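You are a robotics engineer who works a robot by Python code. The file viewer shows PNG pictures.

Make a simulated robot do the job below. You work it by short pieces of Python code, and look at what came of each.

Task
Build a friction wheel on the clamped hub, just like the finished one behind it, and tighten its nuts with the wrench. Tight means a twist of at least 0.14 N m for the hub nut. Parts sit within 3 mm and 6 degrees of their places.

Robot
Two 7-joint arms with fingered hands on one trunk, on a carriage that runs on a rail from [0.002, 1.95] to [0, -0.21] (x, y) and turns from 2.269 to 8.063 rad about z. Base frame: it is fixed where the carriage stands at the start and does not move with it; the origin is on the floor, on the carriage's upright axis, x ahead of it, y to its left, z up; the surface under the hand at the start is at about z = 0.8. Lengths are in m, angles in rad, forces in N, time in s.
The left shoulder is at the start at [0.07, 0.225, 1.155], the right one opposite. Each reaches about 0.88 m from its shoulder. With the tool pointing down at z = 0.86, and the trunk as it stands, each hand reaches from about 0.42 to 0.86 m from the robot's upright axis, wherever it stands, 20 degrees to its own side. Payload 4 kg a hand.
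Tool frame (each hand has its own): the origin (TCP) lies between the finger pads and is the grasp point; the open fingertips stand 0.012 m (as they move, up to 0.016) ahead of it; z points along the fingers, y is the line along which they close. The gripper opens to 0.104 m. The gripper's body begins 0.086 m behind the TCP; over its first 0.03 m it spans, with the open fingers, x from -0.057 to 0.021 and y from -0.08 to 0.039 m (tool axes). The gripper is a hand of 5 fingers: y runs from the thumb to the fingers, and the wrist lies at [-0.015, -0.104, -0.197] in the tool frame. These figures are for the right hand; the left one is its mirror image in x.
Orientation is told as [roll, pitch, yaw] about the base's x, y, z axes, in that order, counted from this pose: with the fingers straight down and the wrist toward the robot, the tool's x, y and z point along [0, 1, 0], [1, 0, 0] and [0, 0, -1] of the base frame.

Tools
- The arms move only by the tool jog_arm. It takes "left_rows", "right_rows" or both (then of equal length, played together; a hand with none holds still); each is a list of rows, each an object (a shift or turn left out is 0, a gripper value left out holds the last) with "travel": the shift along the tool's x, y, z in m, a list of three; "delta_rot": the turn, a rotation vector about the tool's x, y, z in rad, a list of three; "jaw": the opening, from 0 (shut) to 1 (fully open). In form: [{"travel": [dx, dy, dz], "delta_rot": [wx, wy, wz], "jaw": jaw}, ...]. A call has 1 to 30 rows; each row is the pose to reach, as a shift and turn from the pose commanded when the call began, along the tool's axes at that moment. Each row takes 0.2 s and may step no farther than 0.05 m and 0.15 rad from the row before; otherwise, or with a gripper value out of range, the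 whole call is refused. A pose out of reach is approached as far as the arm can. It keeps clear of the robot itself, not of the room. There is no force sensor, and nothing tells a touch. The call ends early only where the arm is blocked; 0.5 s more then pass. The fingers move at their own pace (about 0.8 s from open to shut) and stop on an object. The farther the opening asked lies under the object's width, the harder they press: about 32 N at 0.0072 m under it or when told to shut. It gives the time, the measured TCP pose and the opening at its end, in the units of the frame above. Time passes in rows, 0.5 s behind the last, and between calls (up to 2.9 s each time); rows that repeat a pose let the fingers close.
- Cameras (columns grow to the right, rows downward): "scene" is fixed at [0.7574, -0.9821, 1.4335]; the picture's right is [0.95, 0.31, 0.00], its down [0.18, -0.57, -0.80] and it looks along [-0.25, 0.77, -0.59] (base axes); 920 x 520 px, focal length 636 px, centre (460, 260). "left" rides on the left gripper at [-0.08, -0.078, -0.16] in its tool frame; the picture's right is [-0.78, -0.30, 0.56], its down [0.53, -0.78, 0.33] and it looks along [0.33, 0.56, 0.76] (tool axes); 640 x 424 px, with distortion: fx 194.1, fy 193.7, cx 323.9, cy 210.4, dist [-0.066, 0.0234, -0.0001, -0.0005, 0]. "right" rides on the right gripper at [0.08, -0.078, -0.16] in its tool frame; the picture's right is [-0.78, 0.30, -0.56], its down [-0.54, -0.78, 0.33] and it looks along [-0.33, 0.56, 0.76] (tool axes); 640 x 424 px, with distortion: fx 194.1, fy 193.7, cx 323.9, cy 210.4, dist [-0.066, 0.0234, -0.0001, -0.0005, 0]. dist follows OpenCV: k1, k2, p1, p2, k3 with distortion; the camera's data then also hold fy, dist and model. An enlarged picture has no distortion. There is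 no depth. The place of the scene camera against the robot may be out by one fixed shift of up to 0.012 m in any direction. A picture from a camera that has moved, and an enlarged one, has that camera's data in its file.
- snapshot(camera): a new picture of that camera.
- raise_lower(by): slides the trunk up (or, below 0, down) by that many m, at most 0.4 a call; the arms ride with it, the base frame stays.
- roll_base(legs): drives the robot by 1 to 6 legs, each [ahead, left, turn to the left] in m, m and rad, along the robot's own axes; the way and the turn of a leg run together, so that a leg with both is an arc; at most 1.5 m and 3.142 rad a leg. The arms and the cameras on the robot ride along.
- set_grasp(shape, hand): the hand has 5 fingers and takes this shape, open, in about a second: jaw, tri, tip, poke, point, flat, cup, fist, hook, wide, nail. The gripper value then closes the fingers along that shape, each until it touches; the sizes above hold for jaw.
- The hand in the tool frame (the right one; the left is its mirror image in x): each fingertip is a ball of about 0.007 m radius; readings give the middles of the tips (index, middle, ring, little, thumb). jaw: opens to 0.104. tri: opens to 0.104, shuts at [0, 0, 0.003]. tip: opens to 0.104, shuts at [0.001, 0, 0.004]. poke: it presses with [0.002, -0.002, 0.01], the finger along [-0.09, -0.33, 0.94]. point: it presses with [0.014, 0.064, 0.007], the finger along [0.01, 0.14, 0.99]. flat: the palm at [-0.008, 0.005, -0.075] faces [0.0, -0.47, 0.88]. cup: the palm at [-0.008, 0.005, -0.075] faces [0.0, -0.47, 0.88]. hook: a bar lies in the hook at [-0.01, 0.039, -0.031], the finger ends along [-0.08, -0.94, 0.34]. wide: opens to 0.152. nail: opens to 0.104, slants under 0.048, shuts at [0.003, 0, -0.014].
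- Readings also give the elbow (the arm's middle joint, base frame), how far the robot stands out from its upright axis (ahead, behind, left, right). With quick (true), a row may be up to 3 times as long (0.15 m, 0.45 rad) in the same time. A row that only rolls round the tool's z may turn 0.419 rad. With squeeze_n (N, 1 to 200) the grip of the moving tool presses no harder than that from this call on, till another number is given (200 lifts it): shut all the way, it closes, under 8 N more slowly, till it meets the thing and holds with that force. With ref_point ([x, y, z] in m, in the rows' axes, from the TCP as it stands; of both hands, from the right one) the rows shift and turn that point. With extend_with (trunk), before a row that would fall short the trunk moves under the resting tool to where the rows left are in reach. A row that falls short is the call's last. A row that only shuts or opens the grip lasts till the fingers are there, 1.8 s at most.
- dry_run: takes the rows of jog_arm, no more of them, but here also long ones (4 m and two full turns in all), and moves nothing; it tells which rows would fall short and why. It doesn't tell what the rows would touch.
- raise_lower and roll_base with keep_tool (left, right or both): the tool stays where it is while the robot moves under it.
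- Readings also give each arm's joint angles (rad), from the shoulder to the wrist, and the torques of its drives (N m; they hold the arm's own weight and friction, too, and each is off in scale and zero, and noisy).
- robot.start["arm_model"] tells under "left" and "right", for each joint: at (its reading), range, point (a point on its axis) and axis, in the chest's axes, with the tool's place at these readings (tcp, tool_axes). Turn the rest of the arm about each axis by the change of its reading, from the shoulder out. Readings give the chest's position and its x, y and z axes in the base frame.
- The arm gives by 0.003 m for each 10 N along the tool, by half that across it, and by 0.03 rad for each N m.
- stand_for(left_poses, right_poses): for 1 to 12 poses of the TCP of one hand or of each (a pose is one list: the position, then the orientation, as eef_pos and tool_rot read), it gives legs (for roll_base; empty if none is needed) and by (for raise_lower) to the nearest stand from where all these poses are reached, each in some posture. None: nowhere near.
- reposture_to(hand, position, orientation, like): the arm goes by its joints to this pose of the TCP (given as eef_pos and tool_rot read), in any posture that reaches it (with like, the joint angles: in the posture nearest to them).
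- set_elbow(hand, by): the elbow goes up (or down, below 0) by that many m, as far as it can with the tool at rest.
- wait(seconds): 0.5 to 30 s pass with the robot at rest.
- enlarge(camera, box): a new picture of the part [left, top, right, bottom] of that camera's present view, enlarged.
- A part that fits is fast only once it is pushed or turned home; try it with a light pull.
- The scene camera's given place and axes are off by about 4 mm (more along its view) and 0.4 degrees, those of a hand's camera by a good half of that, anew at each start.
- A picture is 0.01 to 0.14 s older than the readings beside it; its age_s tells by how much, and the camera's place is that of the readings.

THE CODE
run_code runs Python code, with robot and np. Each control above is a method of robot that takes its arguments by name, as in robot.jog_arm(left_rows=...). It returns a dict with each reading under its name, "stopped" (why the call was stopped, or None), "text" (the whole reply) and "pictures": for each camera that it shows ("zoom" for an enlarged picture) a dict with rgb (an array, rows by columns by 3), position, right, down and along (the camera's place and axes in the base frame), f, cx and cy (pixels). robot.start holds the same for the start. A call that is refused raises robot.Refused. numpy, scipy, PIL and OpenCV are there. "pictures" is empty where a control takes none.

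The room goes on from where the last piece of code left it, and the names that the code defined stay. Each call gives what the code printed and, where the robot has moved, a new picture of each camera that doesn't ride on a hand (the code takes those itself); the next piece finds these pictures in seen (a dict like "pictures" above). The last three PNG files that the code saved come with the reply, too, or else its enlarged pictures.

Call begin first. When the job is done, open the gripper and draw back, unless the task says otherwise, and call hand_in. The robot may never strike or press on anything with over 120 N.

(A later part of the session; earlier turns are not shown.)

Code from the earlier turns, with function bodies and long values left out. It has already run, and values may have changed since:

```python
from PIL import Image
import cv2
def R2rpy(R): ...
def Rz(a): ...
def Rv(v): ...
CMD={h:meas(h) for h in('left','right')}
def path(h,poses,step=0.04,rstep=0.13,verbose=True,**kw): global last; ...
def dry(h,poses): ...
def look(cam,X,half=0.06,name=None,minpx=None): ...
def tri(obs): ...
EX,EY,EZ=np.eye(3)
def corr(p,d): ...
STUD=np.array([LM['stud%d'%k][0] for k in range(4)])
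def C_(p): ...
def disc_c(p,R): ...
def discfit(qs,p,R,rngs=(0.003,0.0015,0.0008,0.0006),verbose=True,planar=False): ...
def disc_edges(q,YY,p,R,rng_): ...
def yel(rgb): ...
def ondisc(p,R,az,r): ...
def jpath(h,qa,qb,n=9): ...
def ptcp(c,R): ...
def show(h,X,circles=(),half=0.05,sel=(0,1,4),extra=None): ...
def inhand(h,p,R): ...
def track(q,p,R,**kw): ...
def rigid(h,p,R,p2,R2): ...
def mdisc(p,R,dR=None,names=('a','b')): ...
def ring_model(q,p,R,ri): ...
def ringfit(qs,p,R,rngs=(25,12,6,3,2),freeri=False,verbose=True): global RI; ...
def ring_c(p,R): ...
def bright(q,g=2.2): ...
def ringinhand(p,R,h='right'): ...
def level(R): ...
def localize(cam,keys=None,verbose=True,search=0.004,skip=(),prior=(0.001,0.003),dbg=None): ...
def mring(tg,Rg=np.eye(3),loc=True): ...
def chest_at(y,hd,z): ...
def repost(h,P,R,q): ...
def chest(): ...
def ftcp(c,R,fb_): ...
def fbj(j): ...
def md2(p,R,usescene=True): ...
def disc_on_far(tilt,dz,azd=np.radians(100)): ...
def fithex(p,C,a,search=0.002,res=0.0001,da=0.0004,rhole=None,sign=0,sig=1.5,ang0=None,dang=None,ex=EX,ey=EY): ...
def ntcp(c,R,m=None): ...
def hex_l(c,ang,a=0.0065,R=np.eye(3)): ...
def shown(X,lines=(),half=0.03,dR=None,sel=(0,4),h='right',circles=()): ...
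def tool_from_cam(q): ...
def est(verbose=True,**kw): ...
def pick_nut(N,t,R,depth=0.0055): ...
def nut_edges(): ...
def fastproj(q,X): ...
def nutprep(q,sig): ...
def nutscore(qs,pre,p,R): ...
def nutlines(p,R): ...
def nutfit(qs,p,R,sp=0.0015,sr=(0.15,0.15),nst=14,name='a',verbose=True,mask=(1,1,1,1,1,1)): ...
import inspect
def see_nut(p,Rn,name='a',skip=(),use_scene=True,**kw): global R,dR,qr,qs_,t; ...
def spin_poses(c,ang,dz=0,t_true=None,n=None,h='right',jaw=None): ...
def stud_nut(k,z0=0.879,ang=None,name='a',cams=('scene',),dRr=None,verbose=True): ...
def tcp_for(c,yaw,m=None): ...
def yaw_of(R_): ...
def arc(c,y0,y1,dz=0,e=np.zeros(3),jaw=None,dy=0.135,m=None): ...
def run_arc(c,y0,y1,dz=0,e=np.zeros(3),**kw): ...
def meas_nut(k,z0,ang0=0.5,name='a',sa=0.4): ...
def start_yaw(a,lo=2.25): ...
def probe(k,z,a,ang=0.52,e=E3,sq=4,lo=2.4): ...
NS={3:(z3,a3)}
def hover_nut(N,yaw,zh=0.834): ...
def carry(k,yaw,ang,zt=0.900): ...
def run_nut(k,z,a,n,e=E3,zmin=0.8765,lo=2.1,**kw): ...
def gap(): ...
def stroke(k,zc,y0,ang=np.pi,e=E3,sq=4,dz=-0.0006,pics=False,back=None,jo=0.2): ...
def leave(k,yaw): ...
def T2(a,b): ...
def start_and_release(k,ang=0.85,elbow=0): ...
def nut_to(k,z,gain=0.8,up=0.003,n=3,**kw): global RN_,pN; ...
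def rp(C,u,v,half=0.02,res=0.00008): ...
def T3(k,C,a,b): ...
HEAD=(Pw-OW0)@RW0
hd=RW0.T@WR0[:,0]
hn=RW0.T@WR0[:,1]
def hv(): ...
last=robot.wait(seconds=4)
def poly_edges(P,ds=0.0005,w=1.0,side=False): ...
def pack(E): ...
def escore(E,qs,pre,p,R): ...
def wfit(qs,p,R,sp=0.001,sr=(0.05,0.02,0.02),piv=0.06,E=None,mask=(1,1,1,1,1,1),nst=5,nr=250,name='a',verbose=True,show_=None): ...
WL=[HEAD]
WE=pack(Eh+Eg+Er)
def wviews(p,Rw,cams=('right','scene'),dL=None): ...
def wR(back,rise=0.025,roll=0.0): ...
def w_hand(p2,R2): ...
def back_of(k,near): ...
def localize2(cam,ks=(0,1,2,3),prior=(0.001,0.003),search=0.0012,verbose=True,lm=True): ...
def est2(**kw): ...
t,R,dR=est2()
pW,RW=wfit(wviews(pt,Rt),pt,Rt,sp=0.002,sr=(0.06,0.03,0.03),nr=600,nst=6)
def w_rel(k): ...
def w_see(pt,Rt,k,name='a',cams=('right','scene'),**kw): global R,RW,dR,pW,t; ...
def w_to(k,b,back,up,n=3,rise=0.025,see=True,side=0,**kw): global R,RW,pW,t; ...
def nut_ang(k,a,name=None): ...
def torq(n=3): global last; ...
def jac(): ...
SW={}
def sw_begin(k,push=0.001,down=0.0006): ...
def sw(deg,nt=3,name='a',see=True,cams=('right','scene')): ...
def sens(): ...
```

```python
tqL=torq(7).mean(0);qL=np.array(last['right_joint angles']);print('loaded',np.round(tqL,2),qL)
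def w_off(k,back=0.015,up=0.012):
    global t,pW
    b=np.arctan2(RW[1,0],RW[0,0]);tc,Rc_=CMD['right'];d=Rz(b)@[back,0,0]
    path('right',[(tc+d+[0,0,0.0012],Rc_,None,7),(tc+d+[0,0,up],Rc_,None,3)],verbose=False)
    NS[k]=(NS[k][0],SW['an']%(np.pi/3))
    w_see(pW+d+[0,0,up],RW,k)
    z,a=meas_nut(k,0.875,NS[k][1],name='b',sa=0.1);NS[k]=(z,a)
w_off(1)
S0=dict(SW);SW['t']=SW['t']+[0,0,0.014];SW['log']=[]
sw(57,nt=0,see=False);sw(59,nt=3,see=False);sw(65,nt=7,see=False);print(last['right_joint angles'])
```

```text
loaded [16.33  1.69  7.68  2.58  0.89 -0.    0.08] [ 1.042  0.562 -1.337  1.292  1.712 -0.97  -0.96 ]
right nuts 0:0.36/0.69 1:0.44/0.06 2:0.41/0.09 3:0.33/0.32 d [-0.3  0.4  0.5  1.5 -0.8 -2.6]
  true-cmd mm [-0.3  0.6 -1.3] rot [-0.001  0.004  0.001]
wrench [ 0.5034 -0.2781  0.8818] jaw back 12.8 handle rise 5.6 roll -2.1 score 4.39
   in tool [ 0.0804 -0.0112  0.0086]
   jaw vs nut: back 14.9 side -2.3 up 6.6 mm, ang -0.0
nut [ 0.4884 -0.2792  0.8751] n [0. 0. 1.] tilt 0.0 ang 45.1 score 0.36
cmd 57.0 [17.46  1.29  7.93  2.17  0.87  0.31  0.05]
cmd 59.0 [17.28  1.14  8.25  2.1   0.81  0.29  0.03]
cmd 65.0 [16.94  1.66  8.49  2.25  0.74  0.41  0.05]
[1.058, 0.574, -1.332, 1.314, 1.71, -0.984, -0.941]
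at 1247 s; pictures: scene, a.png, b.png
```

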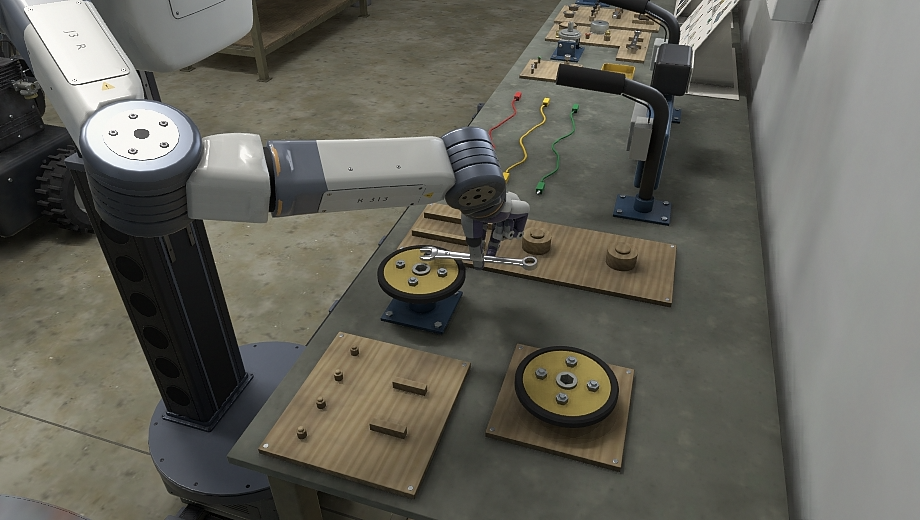

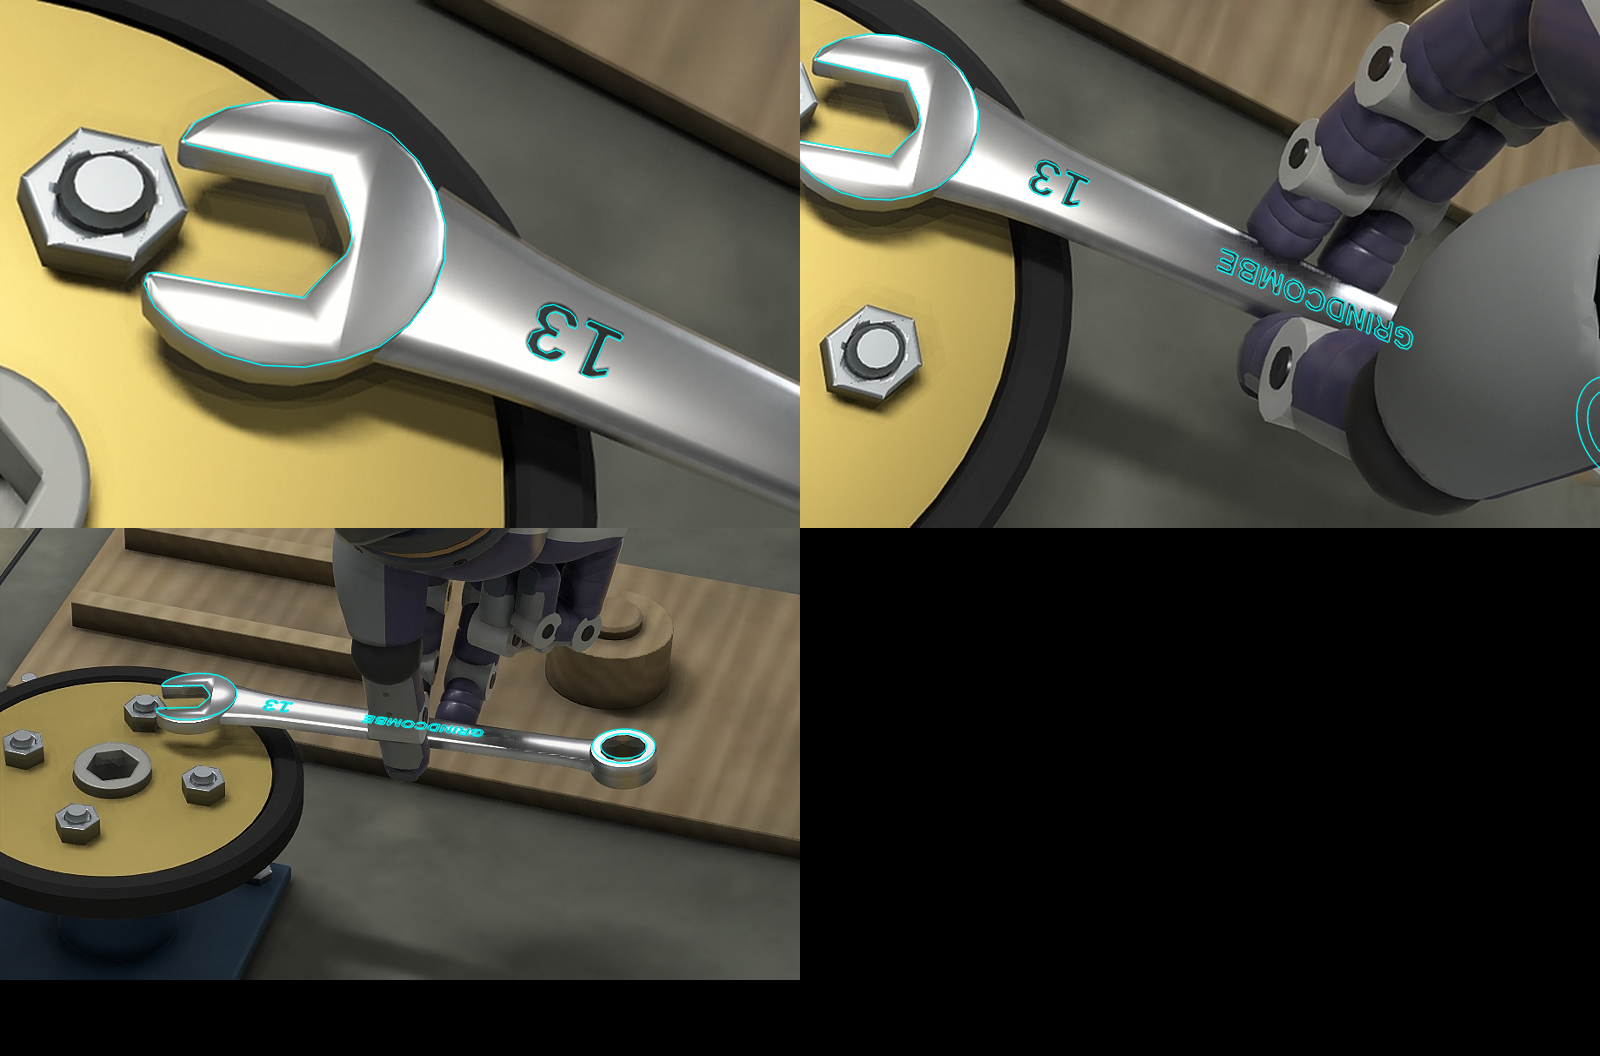

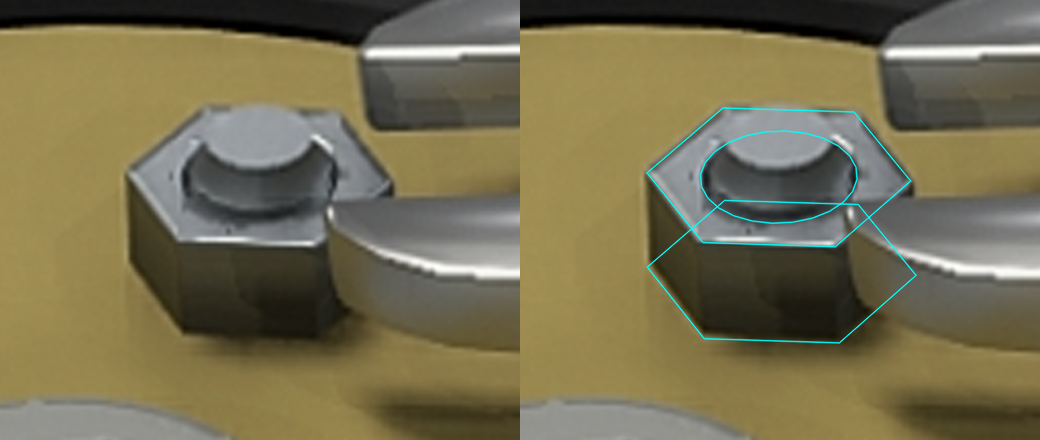

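```python
sdq=np.array([0.15,0.15,0.15,0.1,0.03,0.05,0.02])
def force(dtq,J,Rt):
    A=J[:3].T@Rt;F=np.linalg.lstsq(A/sdq[:,None],dtq/sdq,rcond=None)[0];C=np.linalg.inv((A/sdq[:,None]).T@(A/sdq[:,None]))
    return np.round(F,2),np.round(np.sqrt(np.diag(C)),2),np.round(dtq-A@F,2)
J,_=jac()
print('tool-frame force (x toward nut, -y tightening, z down)',force(tqL-SW['log'][-1]['tq'],J,CMD['right'][1]))
t,R,dR=est2()
pW,RW=wfit(wviews(t+R@[0.080,-0.011,0.009],RW),t+R@[0.080,-0.011,0.009],RW,sp=0.002,sr=(0.05,0.03,0.03))
print(np.round(R.T@(pW-t),4),last['right_fingertips'])
```

```text
tool-frame force (x toward nut, -y tightening, z down) (array([ 1.84, -0.59,  0.1 ]), array([0.16, 0.21, 0.25]), array([ 0.16, -0.  , -0.24,  0.04,  0.01, -0.01, -0.03]))
right nuts 0:0.35/0.14 2:0.41/0.12 3:0.34/0.16 d [-0.2  0.  -0.  -0.   0.1 -0.3]
  true-cmd mm [-0.3  0.3 -1.1] rot [0.001 0.001 0.001]
wrench [ 0.4884 -0.2881  0.8848] jaw back 17.3 handle rise 4.6 roll 2.4 score 4.66
[ 0.0801 -0.0179  0.0075] [[0.0097, 0.0062, 0.003], [-0.0089, 0.0072, 0.0043], [-0.0255, -0.0039, -0.0646], [-0.0367, -0.0047, -0.0696], [-0.0007, -0.016, 0.0028]]
at 1247 s; pictures: a.png
```

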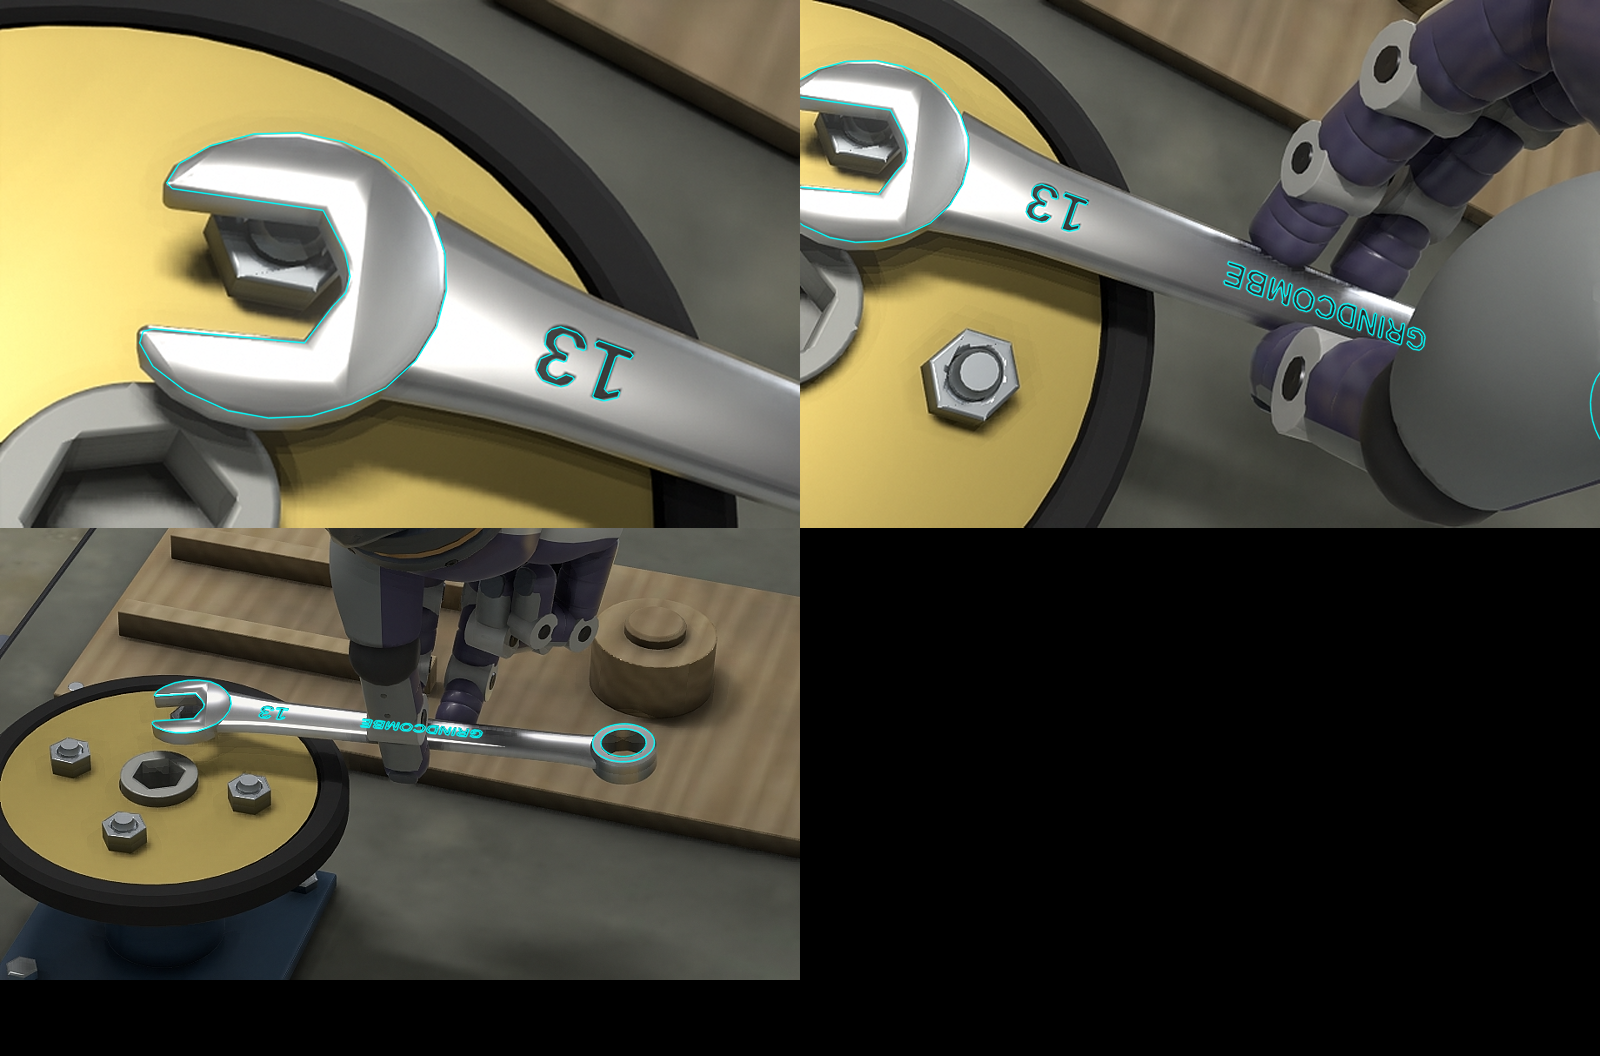

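```python
src=inspect.getsource(wfit).replace("X=np.vstack([np.zeros(n),rg.normal(size=(nr,n))*sd]);",
"X=np.vstack([np.zeros(n),rg.normal(size=(nr,n))*sd])\n    if n==6 and piv:\n        for x_ in X: x_[:3]+=(R-un(x_)[1])@(hd*piv)/1e-3\n    ").replace('piv=0.06','piv=0.0')
exec(src)
def w_see(pt,Rt,k,name='a',cams=('right','scene'),free=True,**kw):
    global t,R,dR,pW,RW,WSC
    t,R,dR=est2(ks=[j for j in range(4) if j!=k or np.linalg.norm(pt[:2]-STUD[k][:2])>0.011],verbose=False)
    a=dict(sp=0.0008,sr=(0.04,0.02,0.035),nr=700,nst=5,piv=0.08) if free else dict(sp=0.0008,sr=(0.03,0.01,0.03),nr=250,nst=3)
    a.update(kw);qs=wviews(pt,Rt,cams)
    pW,RW=wfit(qs,pt,Rt,name=name,**a)
    WSC=escore(WE,qs[:1],[nutprep(qs[0],max(0.9,0.13*qs[0]['f']/0.18*1e-3))],pW,RW)
    if WSC<1.0:
        a.update(sp=0.002,sr=(0.08,0.04,0.07),nr=2500,nst=10);pW,RW=wfit(qs,pt,Rt,name=name,**a)
        WSC=escore(WE,qs[:1],[nutprep(qs[0],max(0.9,0.13*qs[0]['f']/0.18*1e-3))],pW,RW)
    print('   in tool',np.round(R.T@(pW-t),4),'sc %.2f'%WSC);return w_rel(k)
def w_on(k,near,cams=('right','scene'),name='a'):
    b=back_of(k,np.radians(near));print('insert at %.1f'%np.degrees(b))
    b0=np.arctan2(RW[1,0],RW[0,0]);db=(b-b0+np.pi)%(2*np.pi)-np.pi
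    tc,Rc_=CMD['right'];up=0.8752+0.016-pW[2]
    if up>0: path('right',[(tc+[0,0,up],Rc_,None,2)],verbose=False);globals().update(t=t+[0,0,up],pW=pW+[0,0,up])
    w_to(k,b,0.017,0.016,n=max(4,int(abs(db)/0.09)),cams=cams,name=name)
    if WSC<1.0: return False
    for i in range(5):
        d,da=w_to(k,b,0.0142,0.0012,n=4 if i==0 else 2,cams=cams,name=name)
        if WSC<1.0: return False
        if abs(d[1])<0.0011 and abs(da)<0.03 and abs(d[2]-0.001)<0.0015: break
    else: return False
    d,da=w_to(k,b,0.0006,0.0004,n=6,cams=cams,name=name,free=False)
    return d[0]<0.003 and abs(d[1])<0.001 and abs(d[2])<0.002
print(w_on(1,75))
```

```text
insert at 75.1
right t 1250.2 p [ 0.529  -0.1882  0.894 ] rpy [0.078 0.033 2.478] open 0.0 err mm [ 0.6  0.4 -0.6] er [ 0.001  0.008 -0.001] q [1.175, 0.103, -1.435, 0.857, 1.805, -1.557, -1.744] 
  true-cmd mm [ 0.2  0.4 -0.4] rot [ 0.002  0.006 -0.003]
wrench [ 0.5021 -0.2691  0.8937] jaw back 71.9 handle rise -4.1 roll 4.5 score 1.09
wrench [ 0.5082 -0.2707  0.8974] jaw back 85.3 handle rise -6.8 roll -10.4 score 1.21
   in tool [ 0.0776 -0.0351  0.0025] sc 0.22
   jaw vs nut: back 13.3 side -17.0 up 22.2 mm, ang 10.2
False
at 1250 s; pictures: scene, a.png
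```

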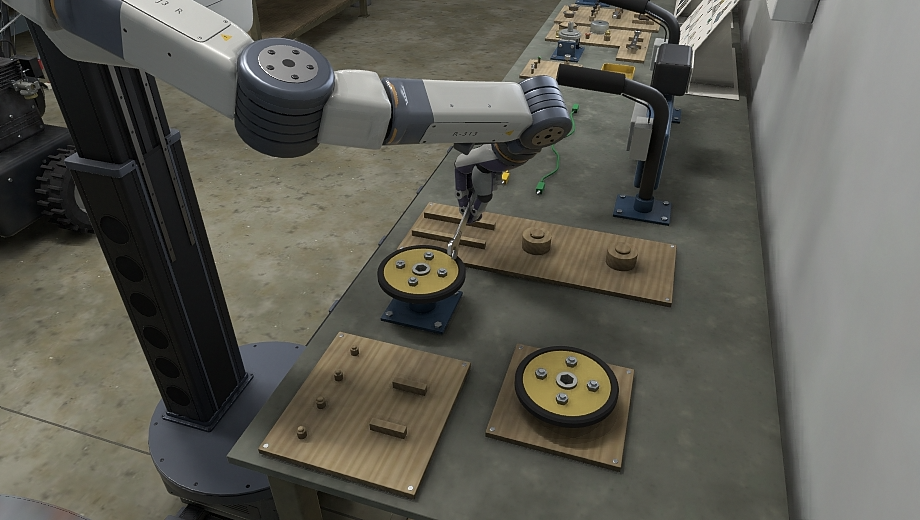

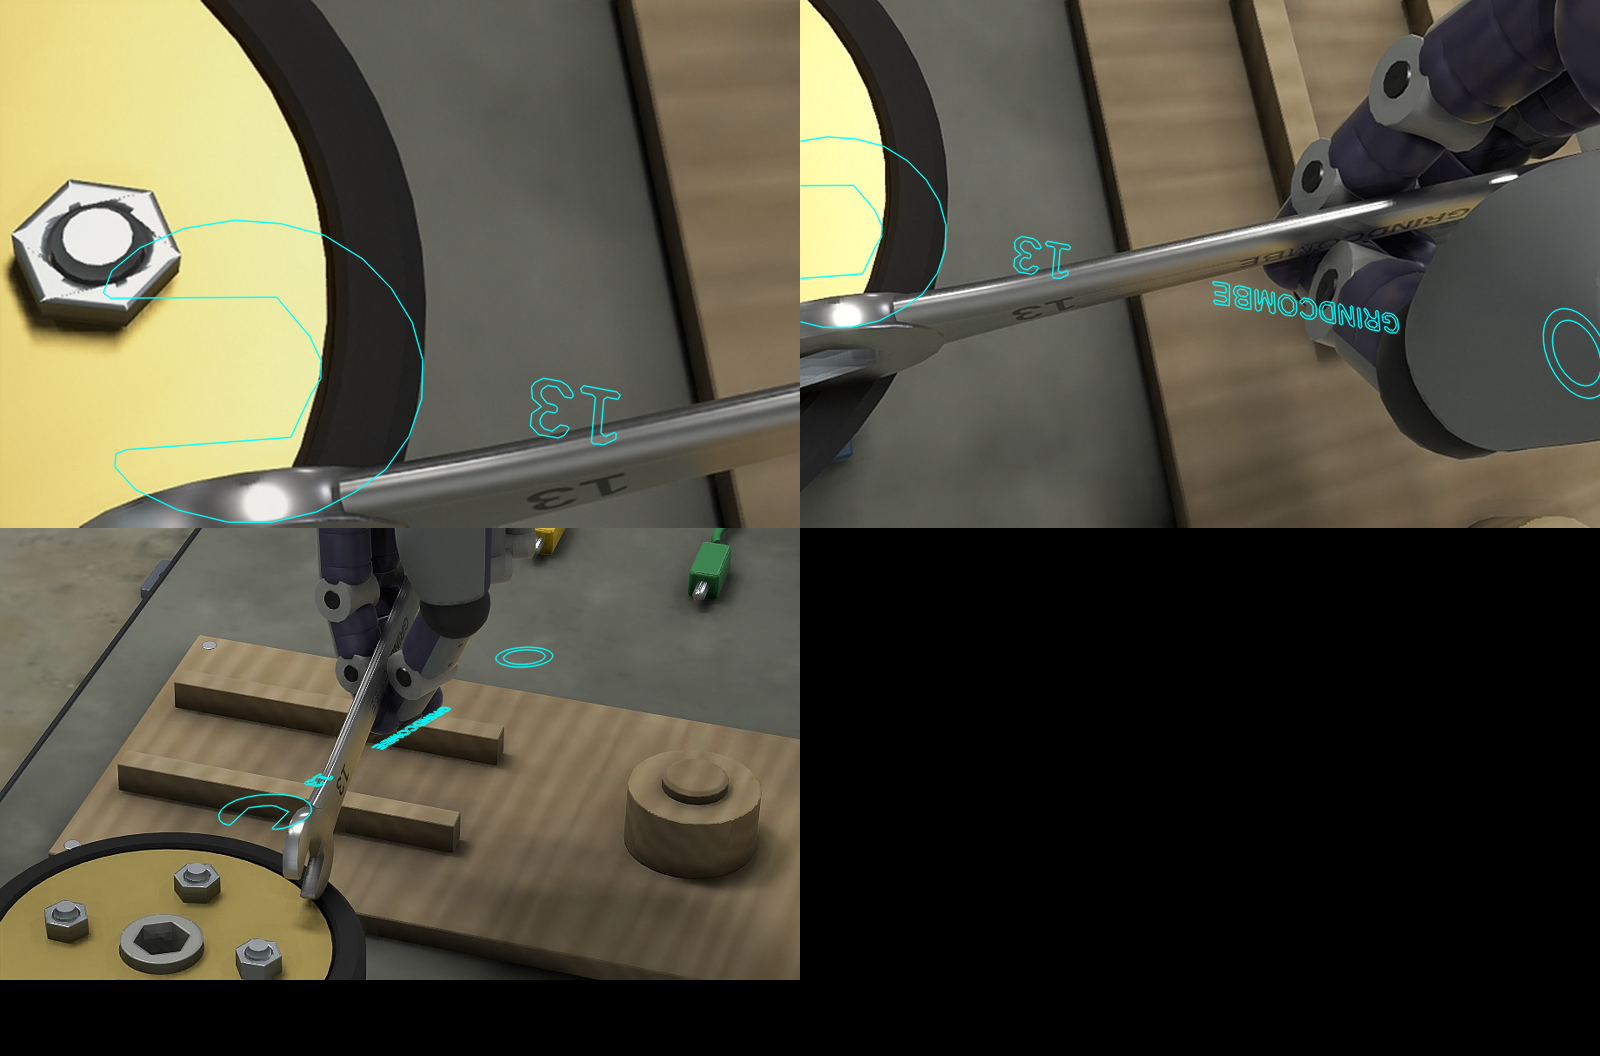

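```python
t,R,dR=est2()
c=t+R@[0.04,-0.015,-0.005]
qa=corr(look('right',c,0.075),dR);qb=C_(look('scene',c,0.06))
Image.fromarray(cv2.resize(qa['rgb'],None,fx=2,fy=2,interpolation=cv2.INTER_CUBIC)).save('a.png');Image.fromarray(cv2.resize(qb['rgb'],None,fx=1.5,fy=1.5,interpolation=cv2.INTER_CUBIC)).save('b.png')
print(last['right_fingertips'])
zl=look('left',t,0.11,'c')
```

```text
right nuts 0:0.39/0.07 1:0.41/0.10 2:0.37/0.22 3:0.34/0.03 d [ 0.6  0.   0.2  1.  -0.1 -0.9]
  true-cmd mm [ 0.2  0.5 -0.4] rot [ 0.002  0.006 -0.003]
[[0.0081, 0.0006, 0.0017], [-0.0103, 0.0011, 0.0027], [-0.0255, -0.0039, -0.0646], [-0.0367, -0.0047, -0.0696], [0.001, -0.0002, -0.0005]]
at 1250 s; pictures: a.png, b.png, c.png
```

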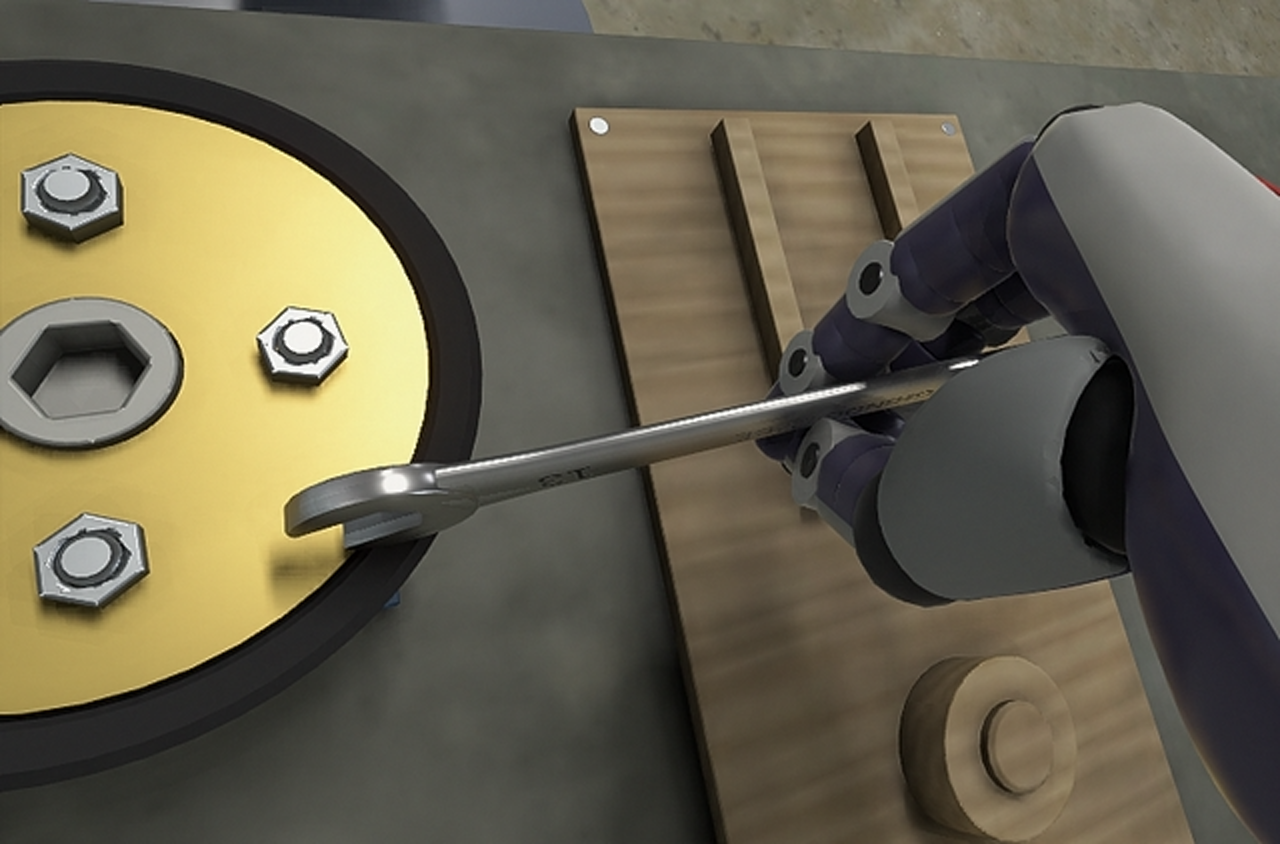

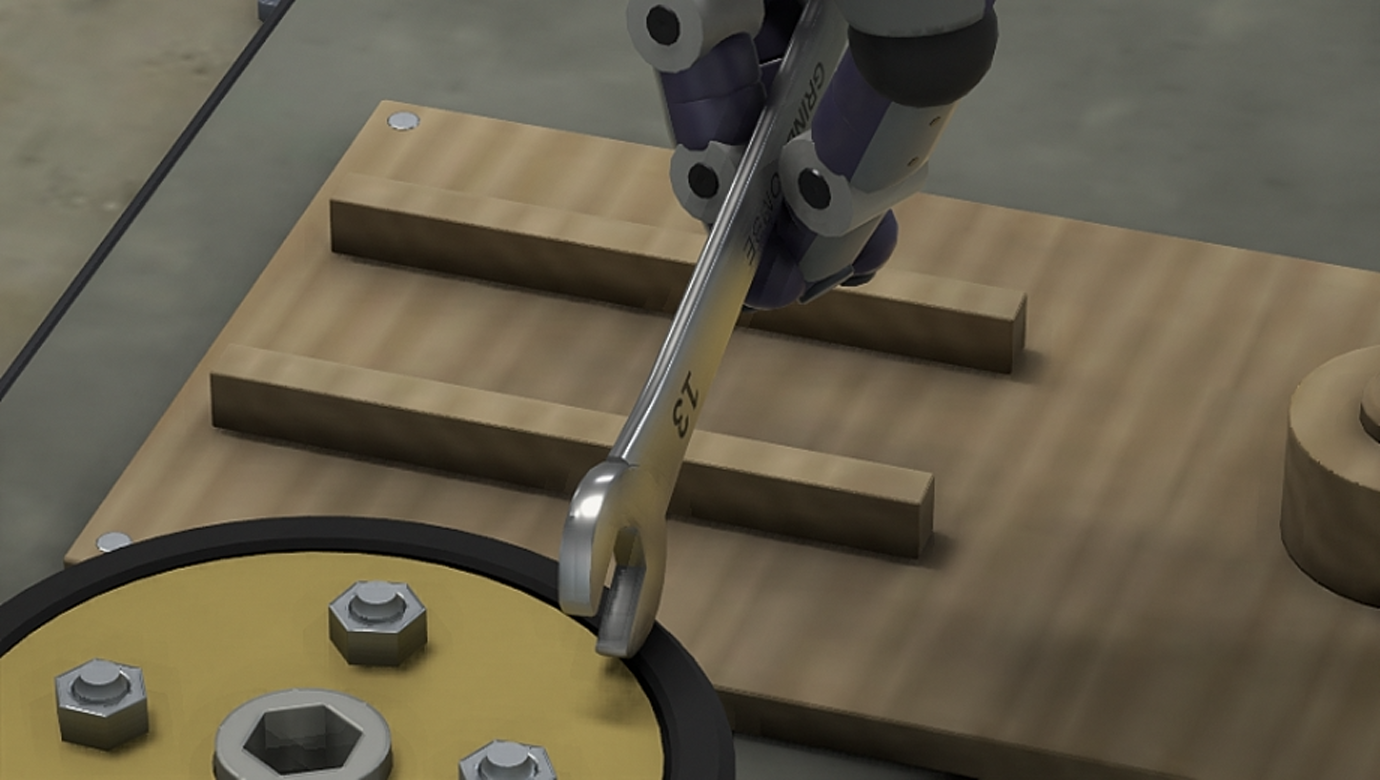

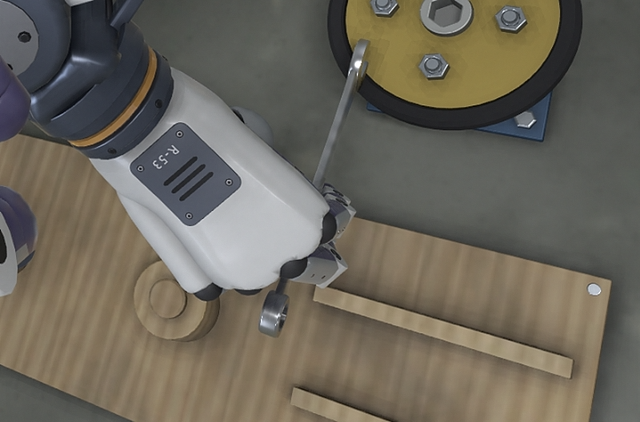

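```python
dL=localize2('left',prior=(0.002,0.005),search=0.002)
ql=corr(zl,dL)
A,ea=tri([(qa,567/2,476/2),(qb,685/1.5,403/1.5)]);B,eb=tri([(qa,742/2,437/2),(qb,750/1.5,250/1.5)])
print(A,ea,B,eb)
hx=(B-A)/np.linalg.norm(B-A);nz=np.cross(hx,EZ);nz/=np.linalg.norm(nz);nz=nz*np.sign(nz[0])
Hh=np.array([hd,hn,EZ]).T;Rg_=np.array([hx,np.cross(nz,hx),nz]).T@Hh.T
p13=np.vstack(WL[1:3]).mean(0);pg=A-Rg_@p13
qs=[qa,qb,ql,corr(look('right',pg+hx*0.015,0.03),dR)]
pW,RW=wfit(qs,pg,Rg_,sp=0.001,sr=(0.15,0.03,0.03),piv=0.045,nr=1500,nst=8)
print('in tool',np.round(R.T@(pW-t),4),'handle',np.round(R.T@RW@hd,3),'top',np.round(R.T@RW[:,2],3),'world top',np.round(RW[:,2],2))
print('lowest',(pW+HEAD@RW.T)[:,2].min())
```

```text
no landmarks
left nuts 0:0.36/0.12 1:0.37/0.06 2:0.36/0.17 3:0.35/0.05 d [ 0.3 -0.2 -0.2  0.1  1.6 -1.3]
[ 0.5253 -0.2422  0.8965] [0.08 0.08] [ 0.5259 -0.2112  0.9053] [0.14 0.14]
wrench [ 0.5257 -0.2722  0.8847] jaw back 92.0 handle rise 17.3 roll 53.9 score 3.78
in tool [ 0.0669 -0.0494  0.0149] handle [-0.731  0.569 -0.378] top [-0.55  -0.818 -0.169] world top [ 0.99 -0.06  0.15]
lowest 0.8713138269653563
at 1250 s; pictures: a.png
```

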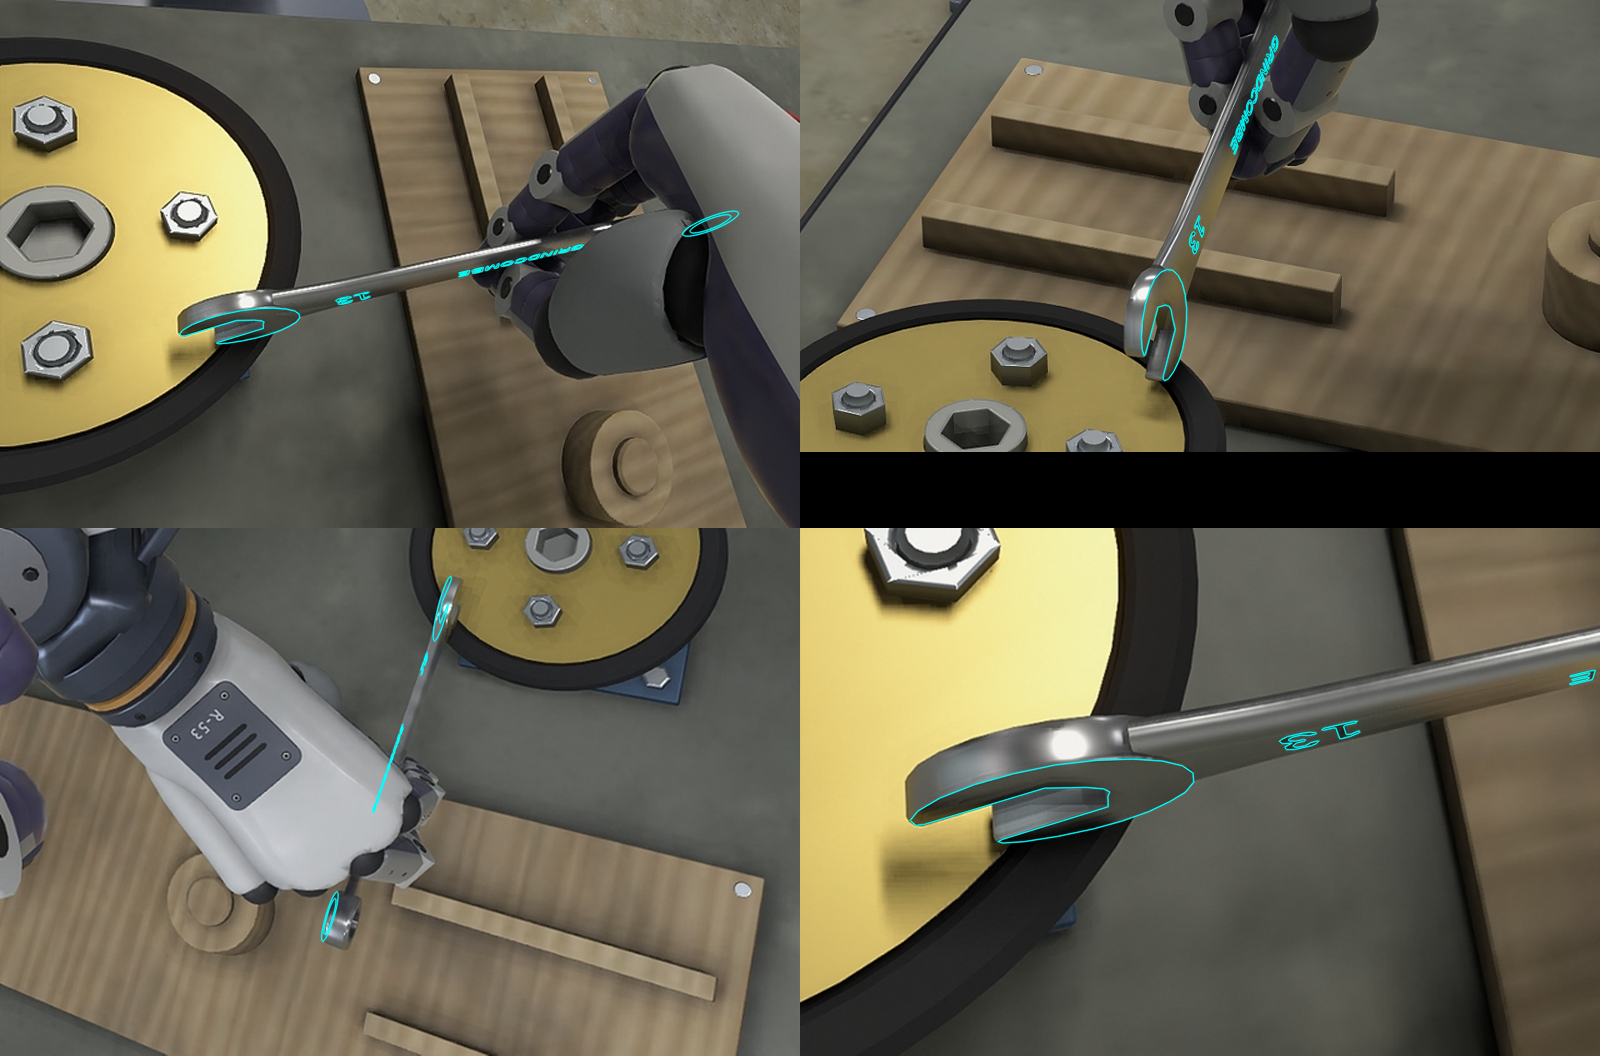

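```python
def wR2(phi,rise,rho):
    """handle along azimuth phi, rising; top face turned by rho toward the right of the handle"""
    return Rz(phi)@Rv([0,-rise,0])@Rv([rho,0,0])@Hh.T
hw=RW@hd;phi=np.arctan2(hw[1],hw[0]);print(np.degrees(phi),np.round(wR2(phi,0.3,1.41)[:,2],2))
Rt=wR2(phi,np.radians(6),np.radians(62));pt=pW+[0,0,0.002]
g,Rg=w_hand(pt,Rt);print(g,R2rpy(Rg))
print(dry('right',[(g,Rg,None),(g+[0,0,0.04],Rg,None)])[:400])
path('right',[(g,Rg,None,8),(g+[0,0,0.03],Rg,None,6)])
pt=pt+[0,0,0.03]
def w_any(pt,Rt,left=True,**kw):
    global t,R,dR,pW,RW,dL
    t,R,dR=est2();c=pt+Rt@hd*0.06
    qs=[corr(look('right',c,0.07),dR),C_(look('scene',c+Rt@hd*0.01,0.065)),corr(look('right',pt+Rt@hd*0.015,0.03),dR)]
    if left: qs.append(corr(look('left',c+Rt@hd*0.015,0.09),dL))
    a=dict(sp=0.001,sr=(0.12,0.05,0.05),piv=0.084,nr=2000,nst=8);a.update(kw)
    pW,RW=wfit(qs,pt,Rt,**a)
    hw=RW@hd;print('in tool',np.round(R.T@(pW-t),4),'handle',np.round(R.T@hw,3),'top',np.round(R.T@RW[:,2],3),'| phi %.1f rho %.1f'%(np.degrees(np.arctan2(hw[1],hw[0])),np.degrees(np.arctan2((RW@hn)[2],RW[2,2]))))
w_any(pt,Rt)
```

```text
89.23857085640185 [ 0.99 -0.06  0.15]
[ 0.5339 -0.1889  0.8812] [0.0232 0.414  2.3993]
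every row is in reach
right fingertips at the last pose, as now bent (base frame): [[0.529, -0.195, 0.92], [0.541, -0.181, 0.919], [0.536, -0.154, 0.982], [0.544, -0.144, 0.987], [0.534, -0.189, 0.921]]
right t 1253.4 p [ 0.5354 -0.1884  0.9127] rpy [0.025 0.413 2.402] open 0.0 err mm [1.5 0.5 1.5] er [-0.001  0.002  0.002] q [1.269, 0.178, -1.573, 1.23, 1.543, -1.389, -1.349] 
right nuts 0:0.36/0.03 1:0.40/0.05 2:0.37/0.08 3:0.35/0.05 d [ 0.1 -0.  -0.1 -0.2  0.2  0.1]
  true-cmd mm [-0. -0. -1.] rot [-0.003  0.004  0.   ]
wrench [ 0.5317 -0.2712  0.9048] jaw back 103.8 handle rise 13.8 roll 44.6 score 4.26
in tool [ 0.0615 -0.0477  0.0269] handle [-0.652  0.549 -0.523] top [-0.476 -0.833 -0.282] | phi 94.3 rho 53.3
at 1253 s; pictures: scene, a.png
```

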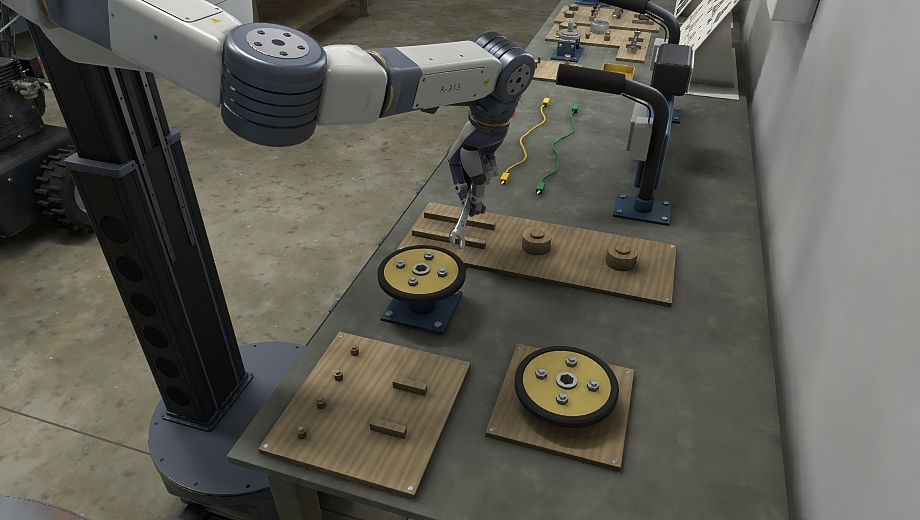

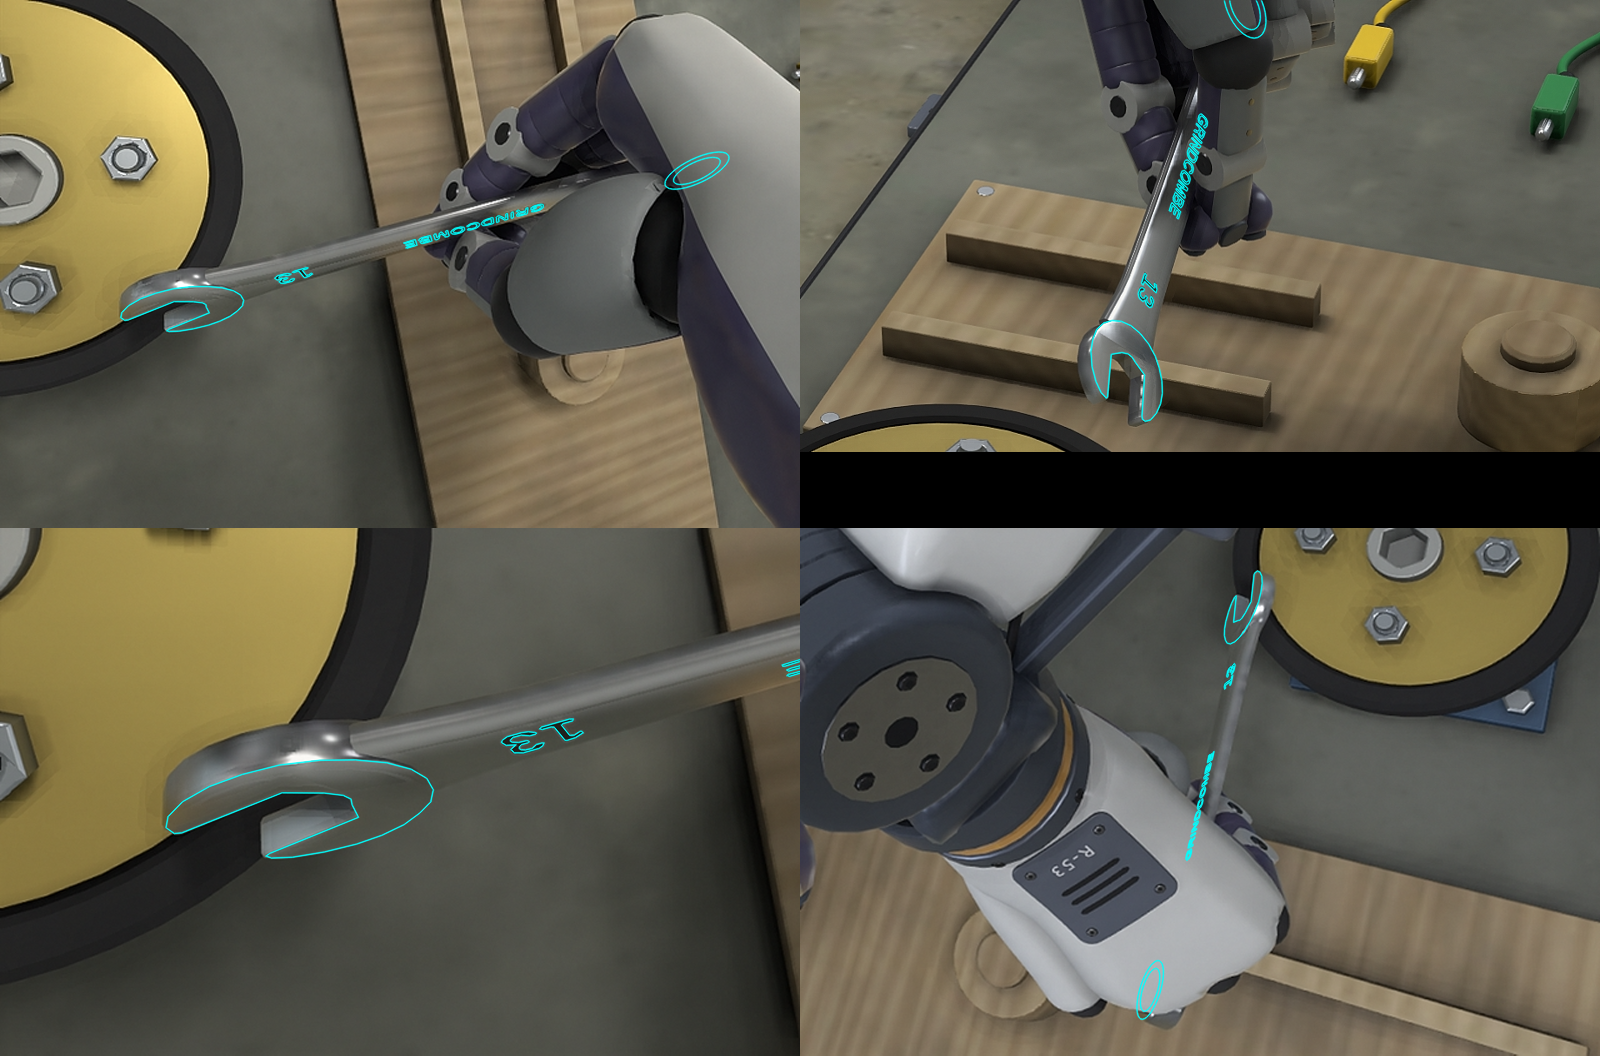

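```python
D=Rz(np.radians(8));Rt=D@RW;hw=Rt@hd
gp=np.array([0.531,-0.513]);pt=np.r_[gp-hw[:2]*0.086,0.836]
g,Rg=w_hand(pt,Rt);tc,Rc_=CMD['right'];print(g)
print(dry('right',[(np.r_[g[:2],0.92],Rg,None),(g-[0,0,0.02],Rg,None)])[:200])
path('right',[(tc+[0,0,0.012],Rc_,None,2),(np.r_[g[:2],tc[2]+0.012],Rg,None,14),(g,Rg,None,6)])
w_any(pt,Rt,left=False)
T=t+np.array(last['right_fingertips'])@R.T;print(T[[0,1,4]])
```

```text
[ 0.5395 -0.5127  0.8423]
every row is in reach
right fingertips at the last pose, as now bent (base frame): [[0.535, -0.519, 0.82], [0.545, -0.504, 0.82], [0.536, -0.478, 0.883], [0.542, -0.467, 0.887], [0.539, -0.513, 0.822]
right t 1258.2 p [ 0.5383 -0.5129  0.8419] rpy [0.022 0.413 2.535] open 0.0 err mm [-1.2 -0.2 -0.4] er [ 0.001  0.    -0.003] q [1.143, 0.803, -1.573, 1.307, 1.567, -1.316, -2.04] 
right nuts 0:0.33/0.07 1:0.31/0.02 2:0.35/0.05 3:0.36/0.06 d [-0.2  0.2 -0.2  0.1 -0.2  0.1]
  true-cmd mm [-1.6 -0.9 -0.8] rot [ 0.     0.002 -0.004]
wrench [ 0.547  -0.5954  0.8363] jaw back 111.8 handle rise 14.1 roll 44.5 score 2.98
in tool [ 0.0614 -0.048   0.0266] handle [-0.649  0.55  -0.525] top [-0.478 -0.832 -0.28 ] | phi 102.2 rho 53.3
[[ 0.5334 -0.5204  0.8385]
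 [ 0.5439 -0.5053  0.8369]
 [ 0.5374 -0.5145  0.8406]]
at 1258 s; pictures: scene, a.png
```

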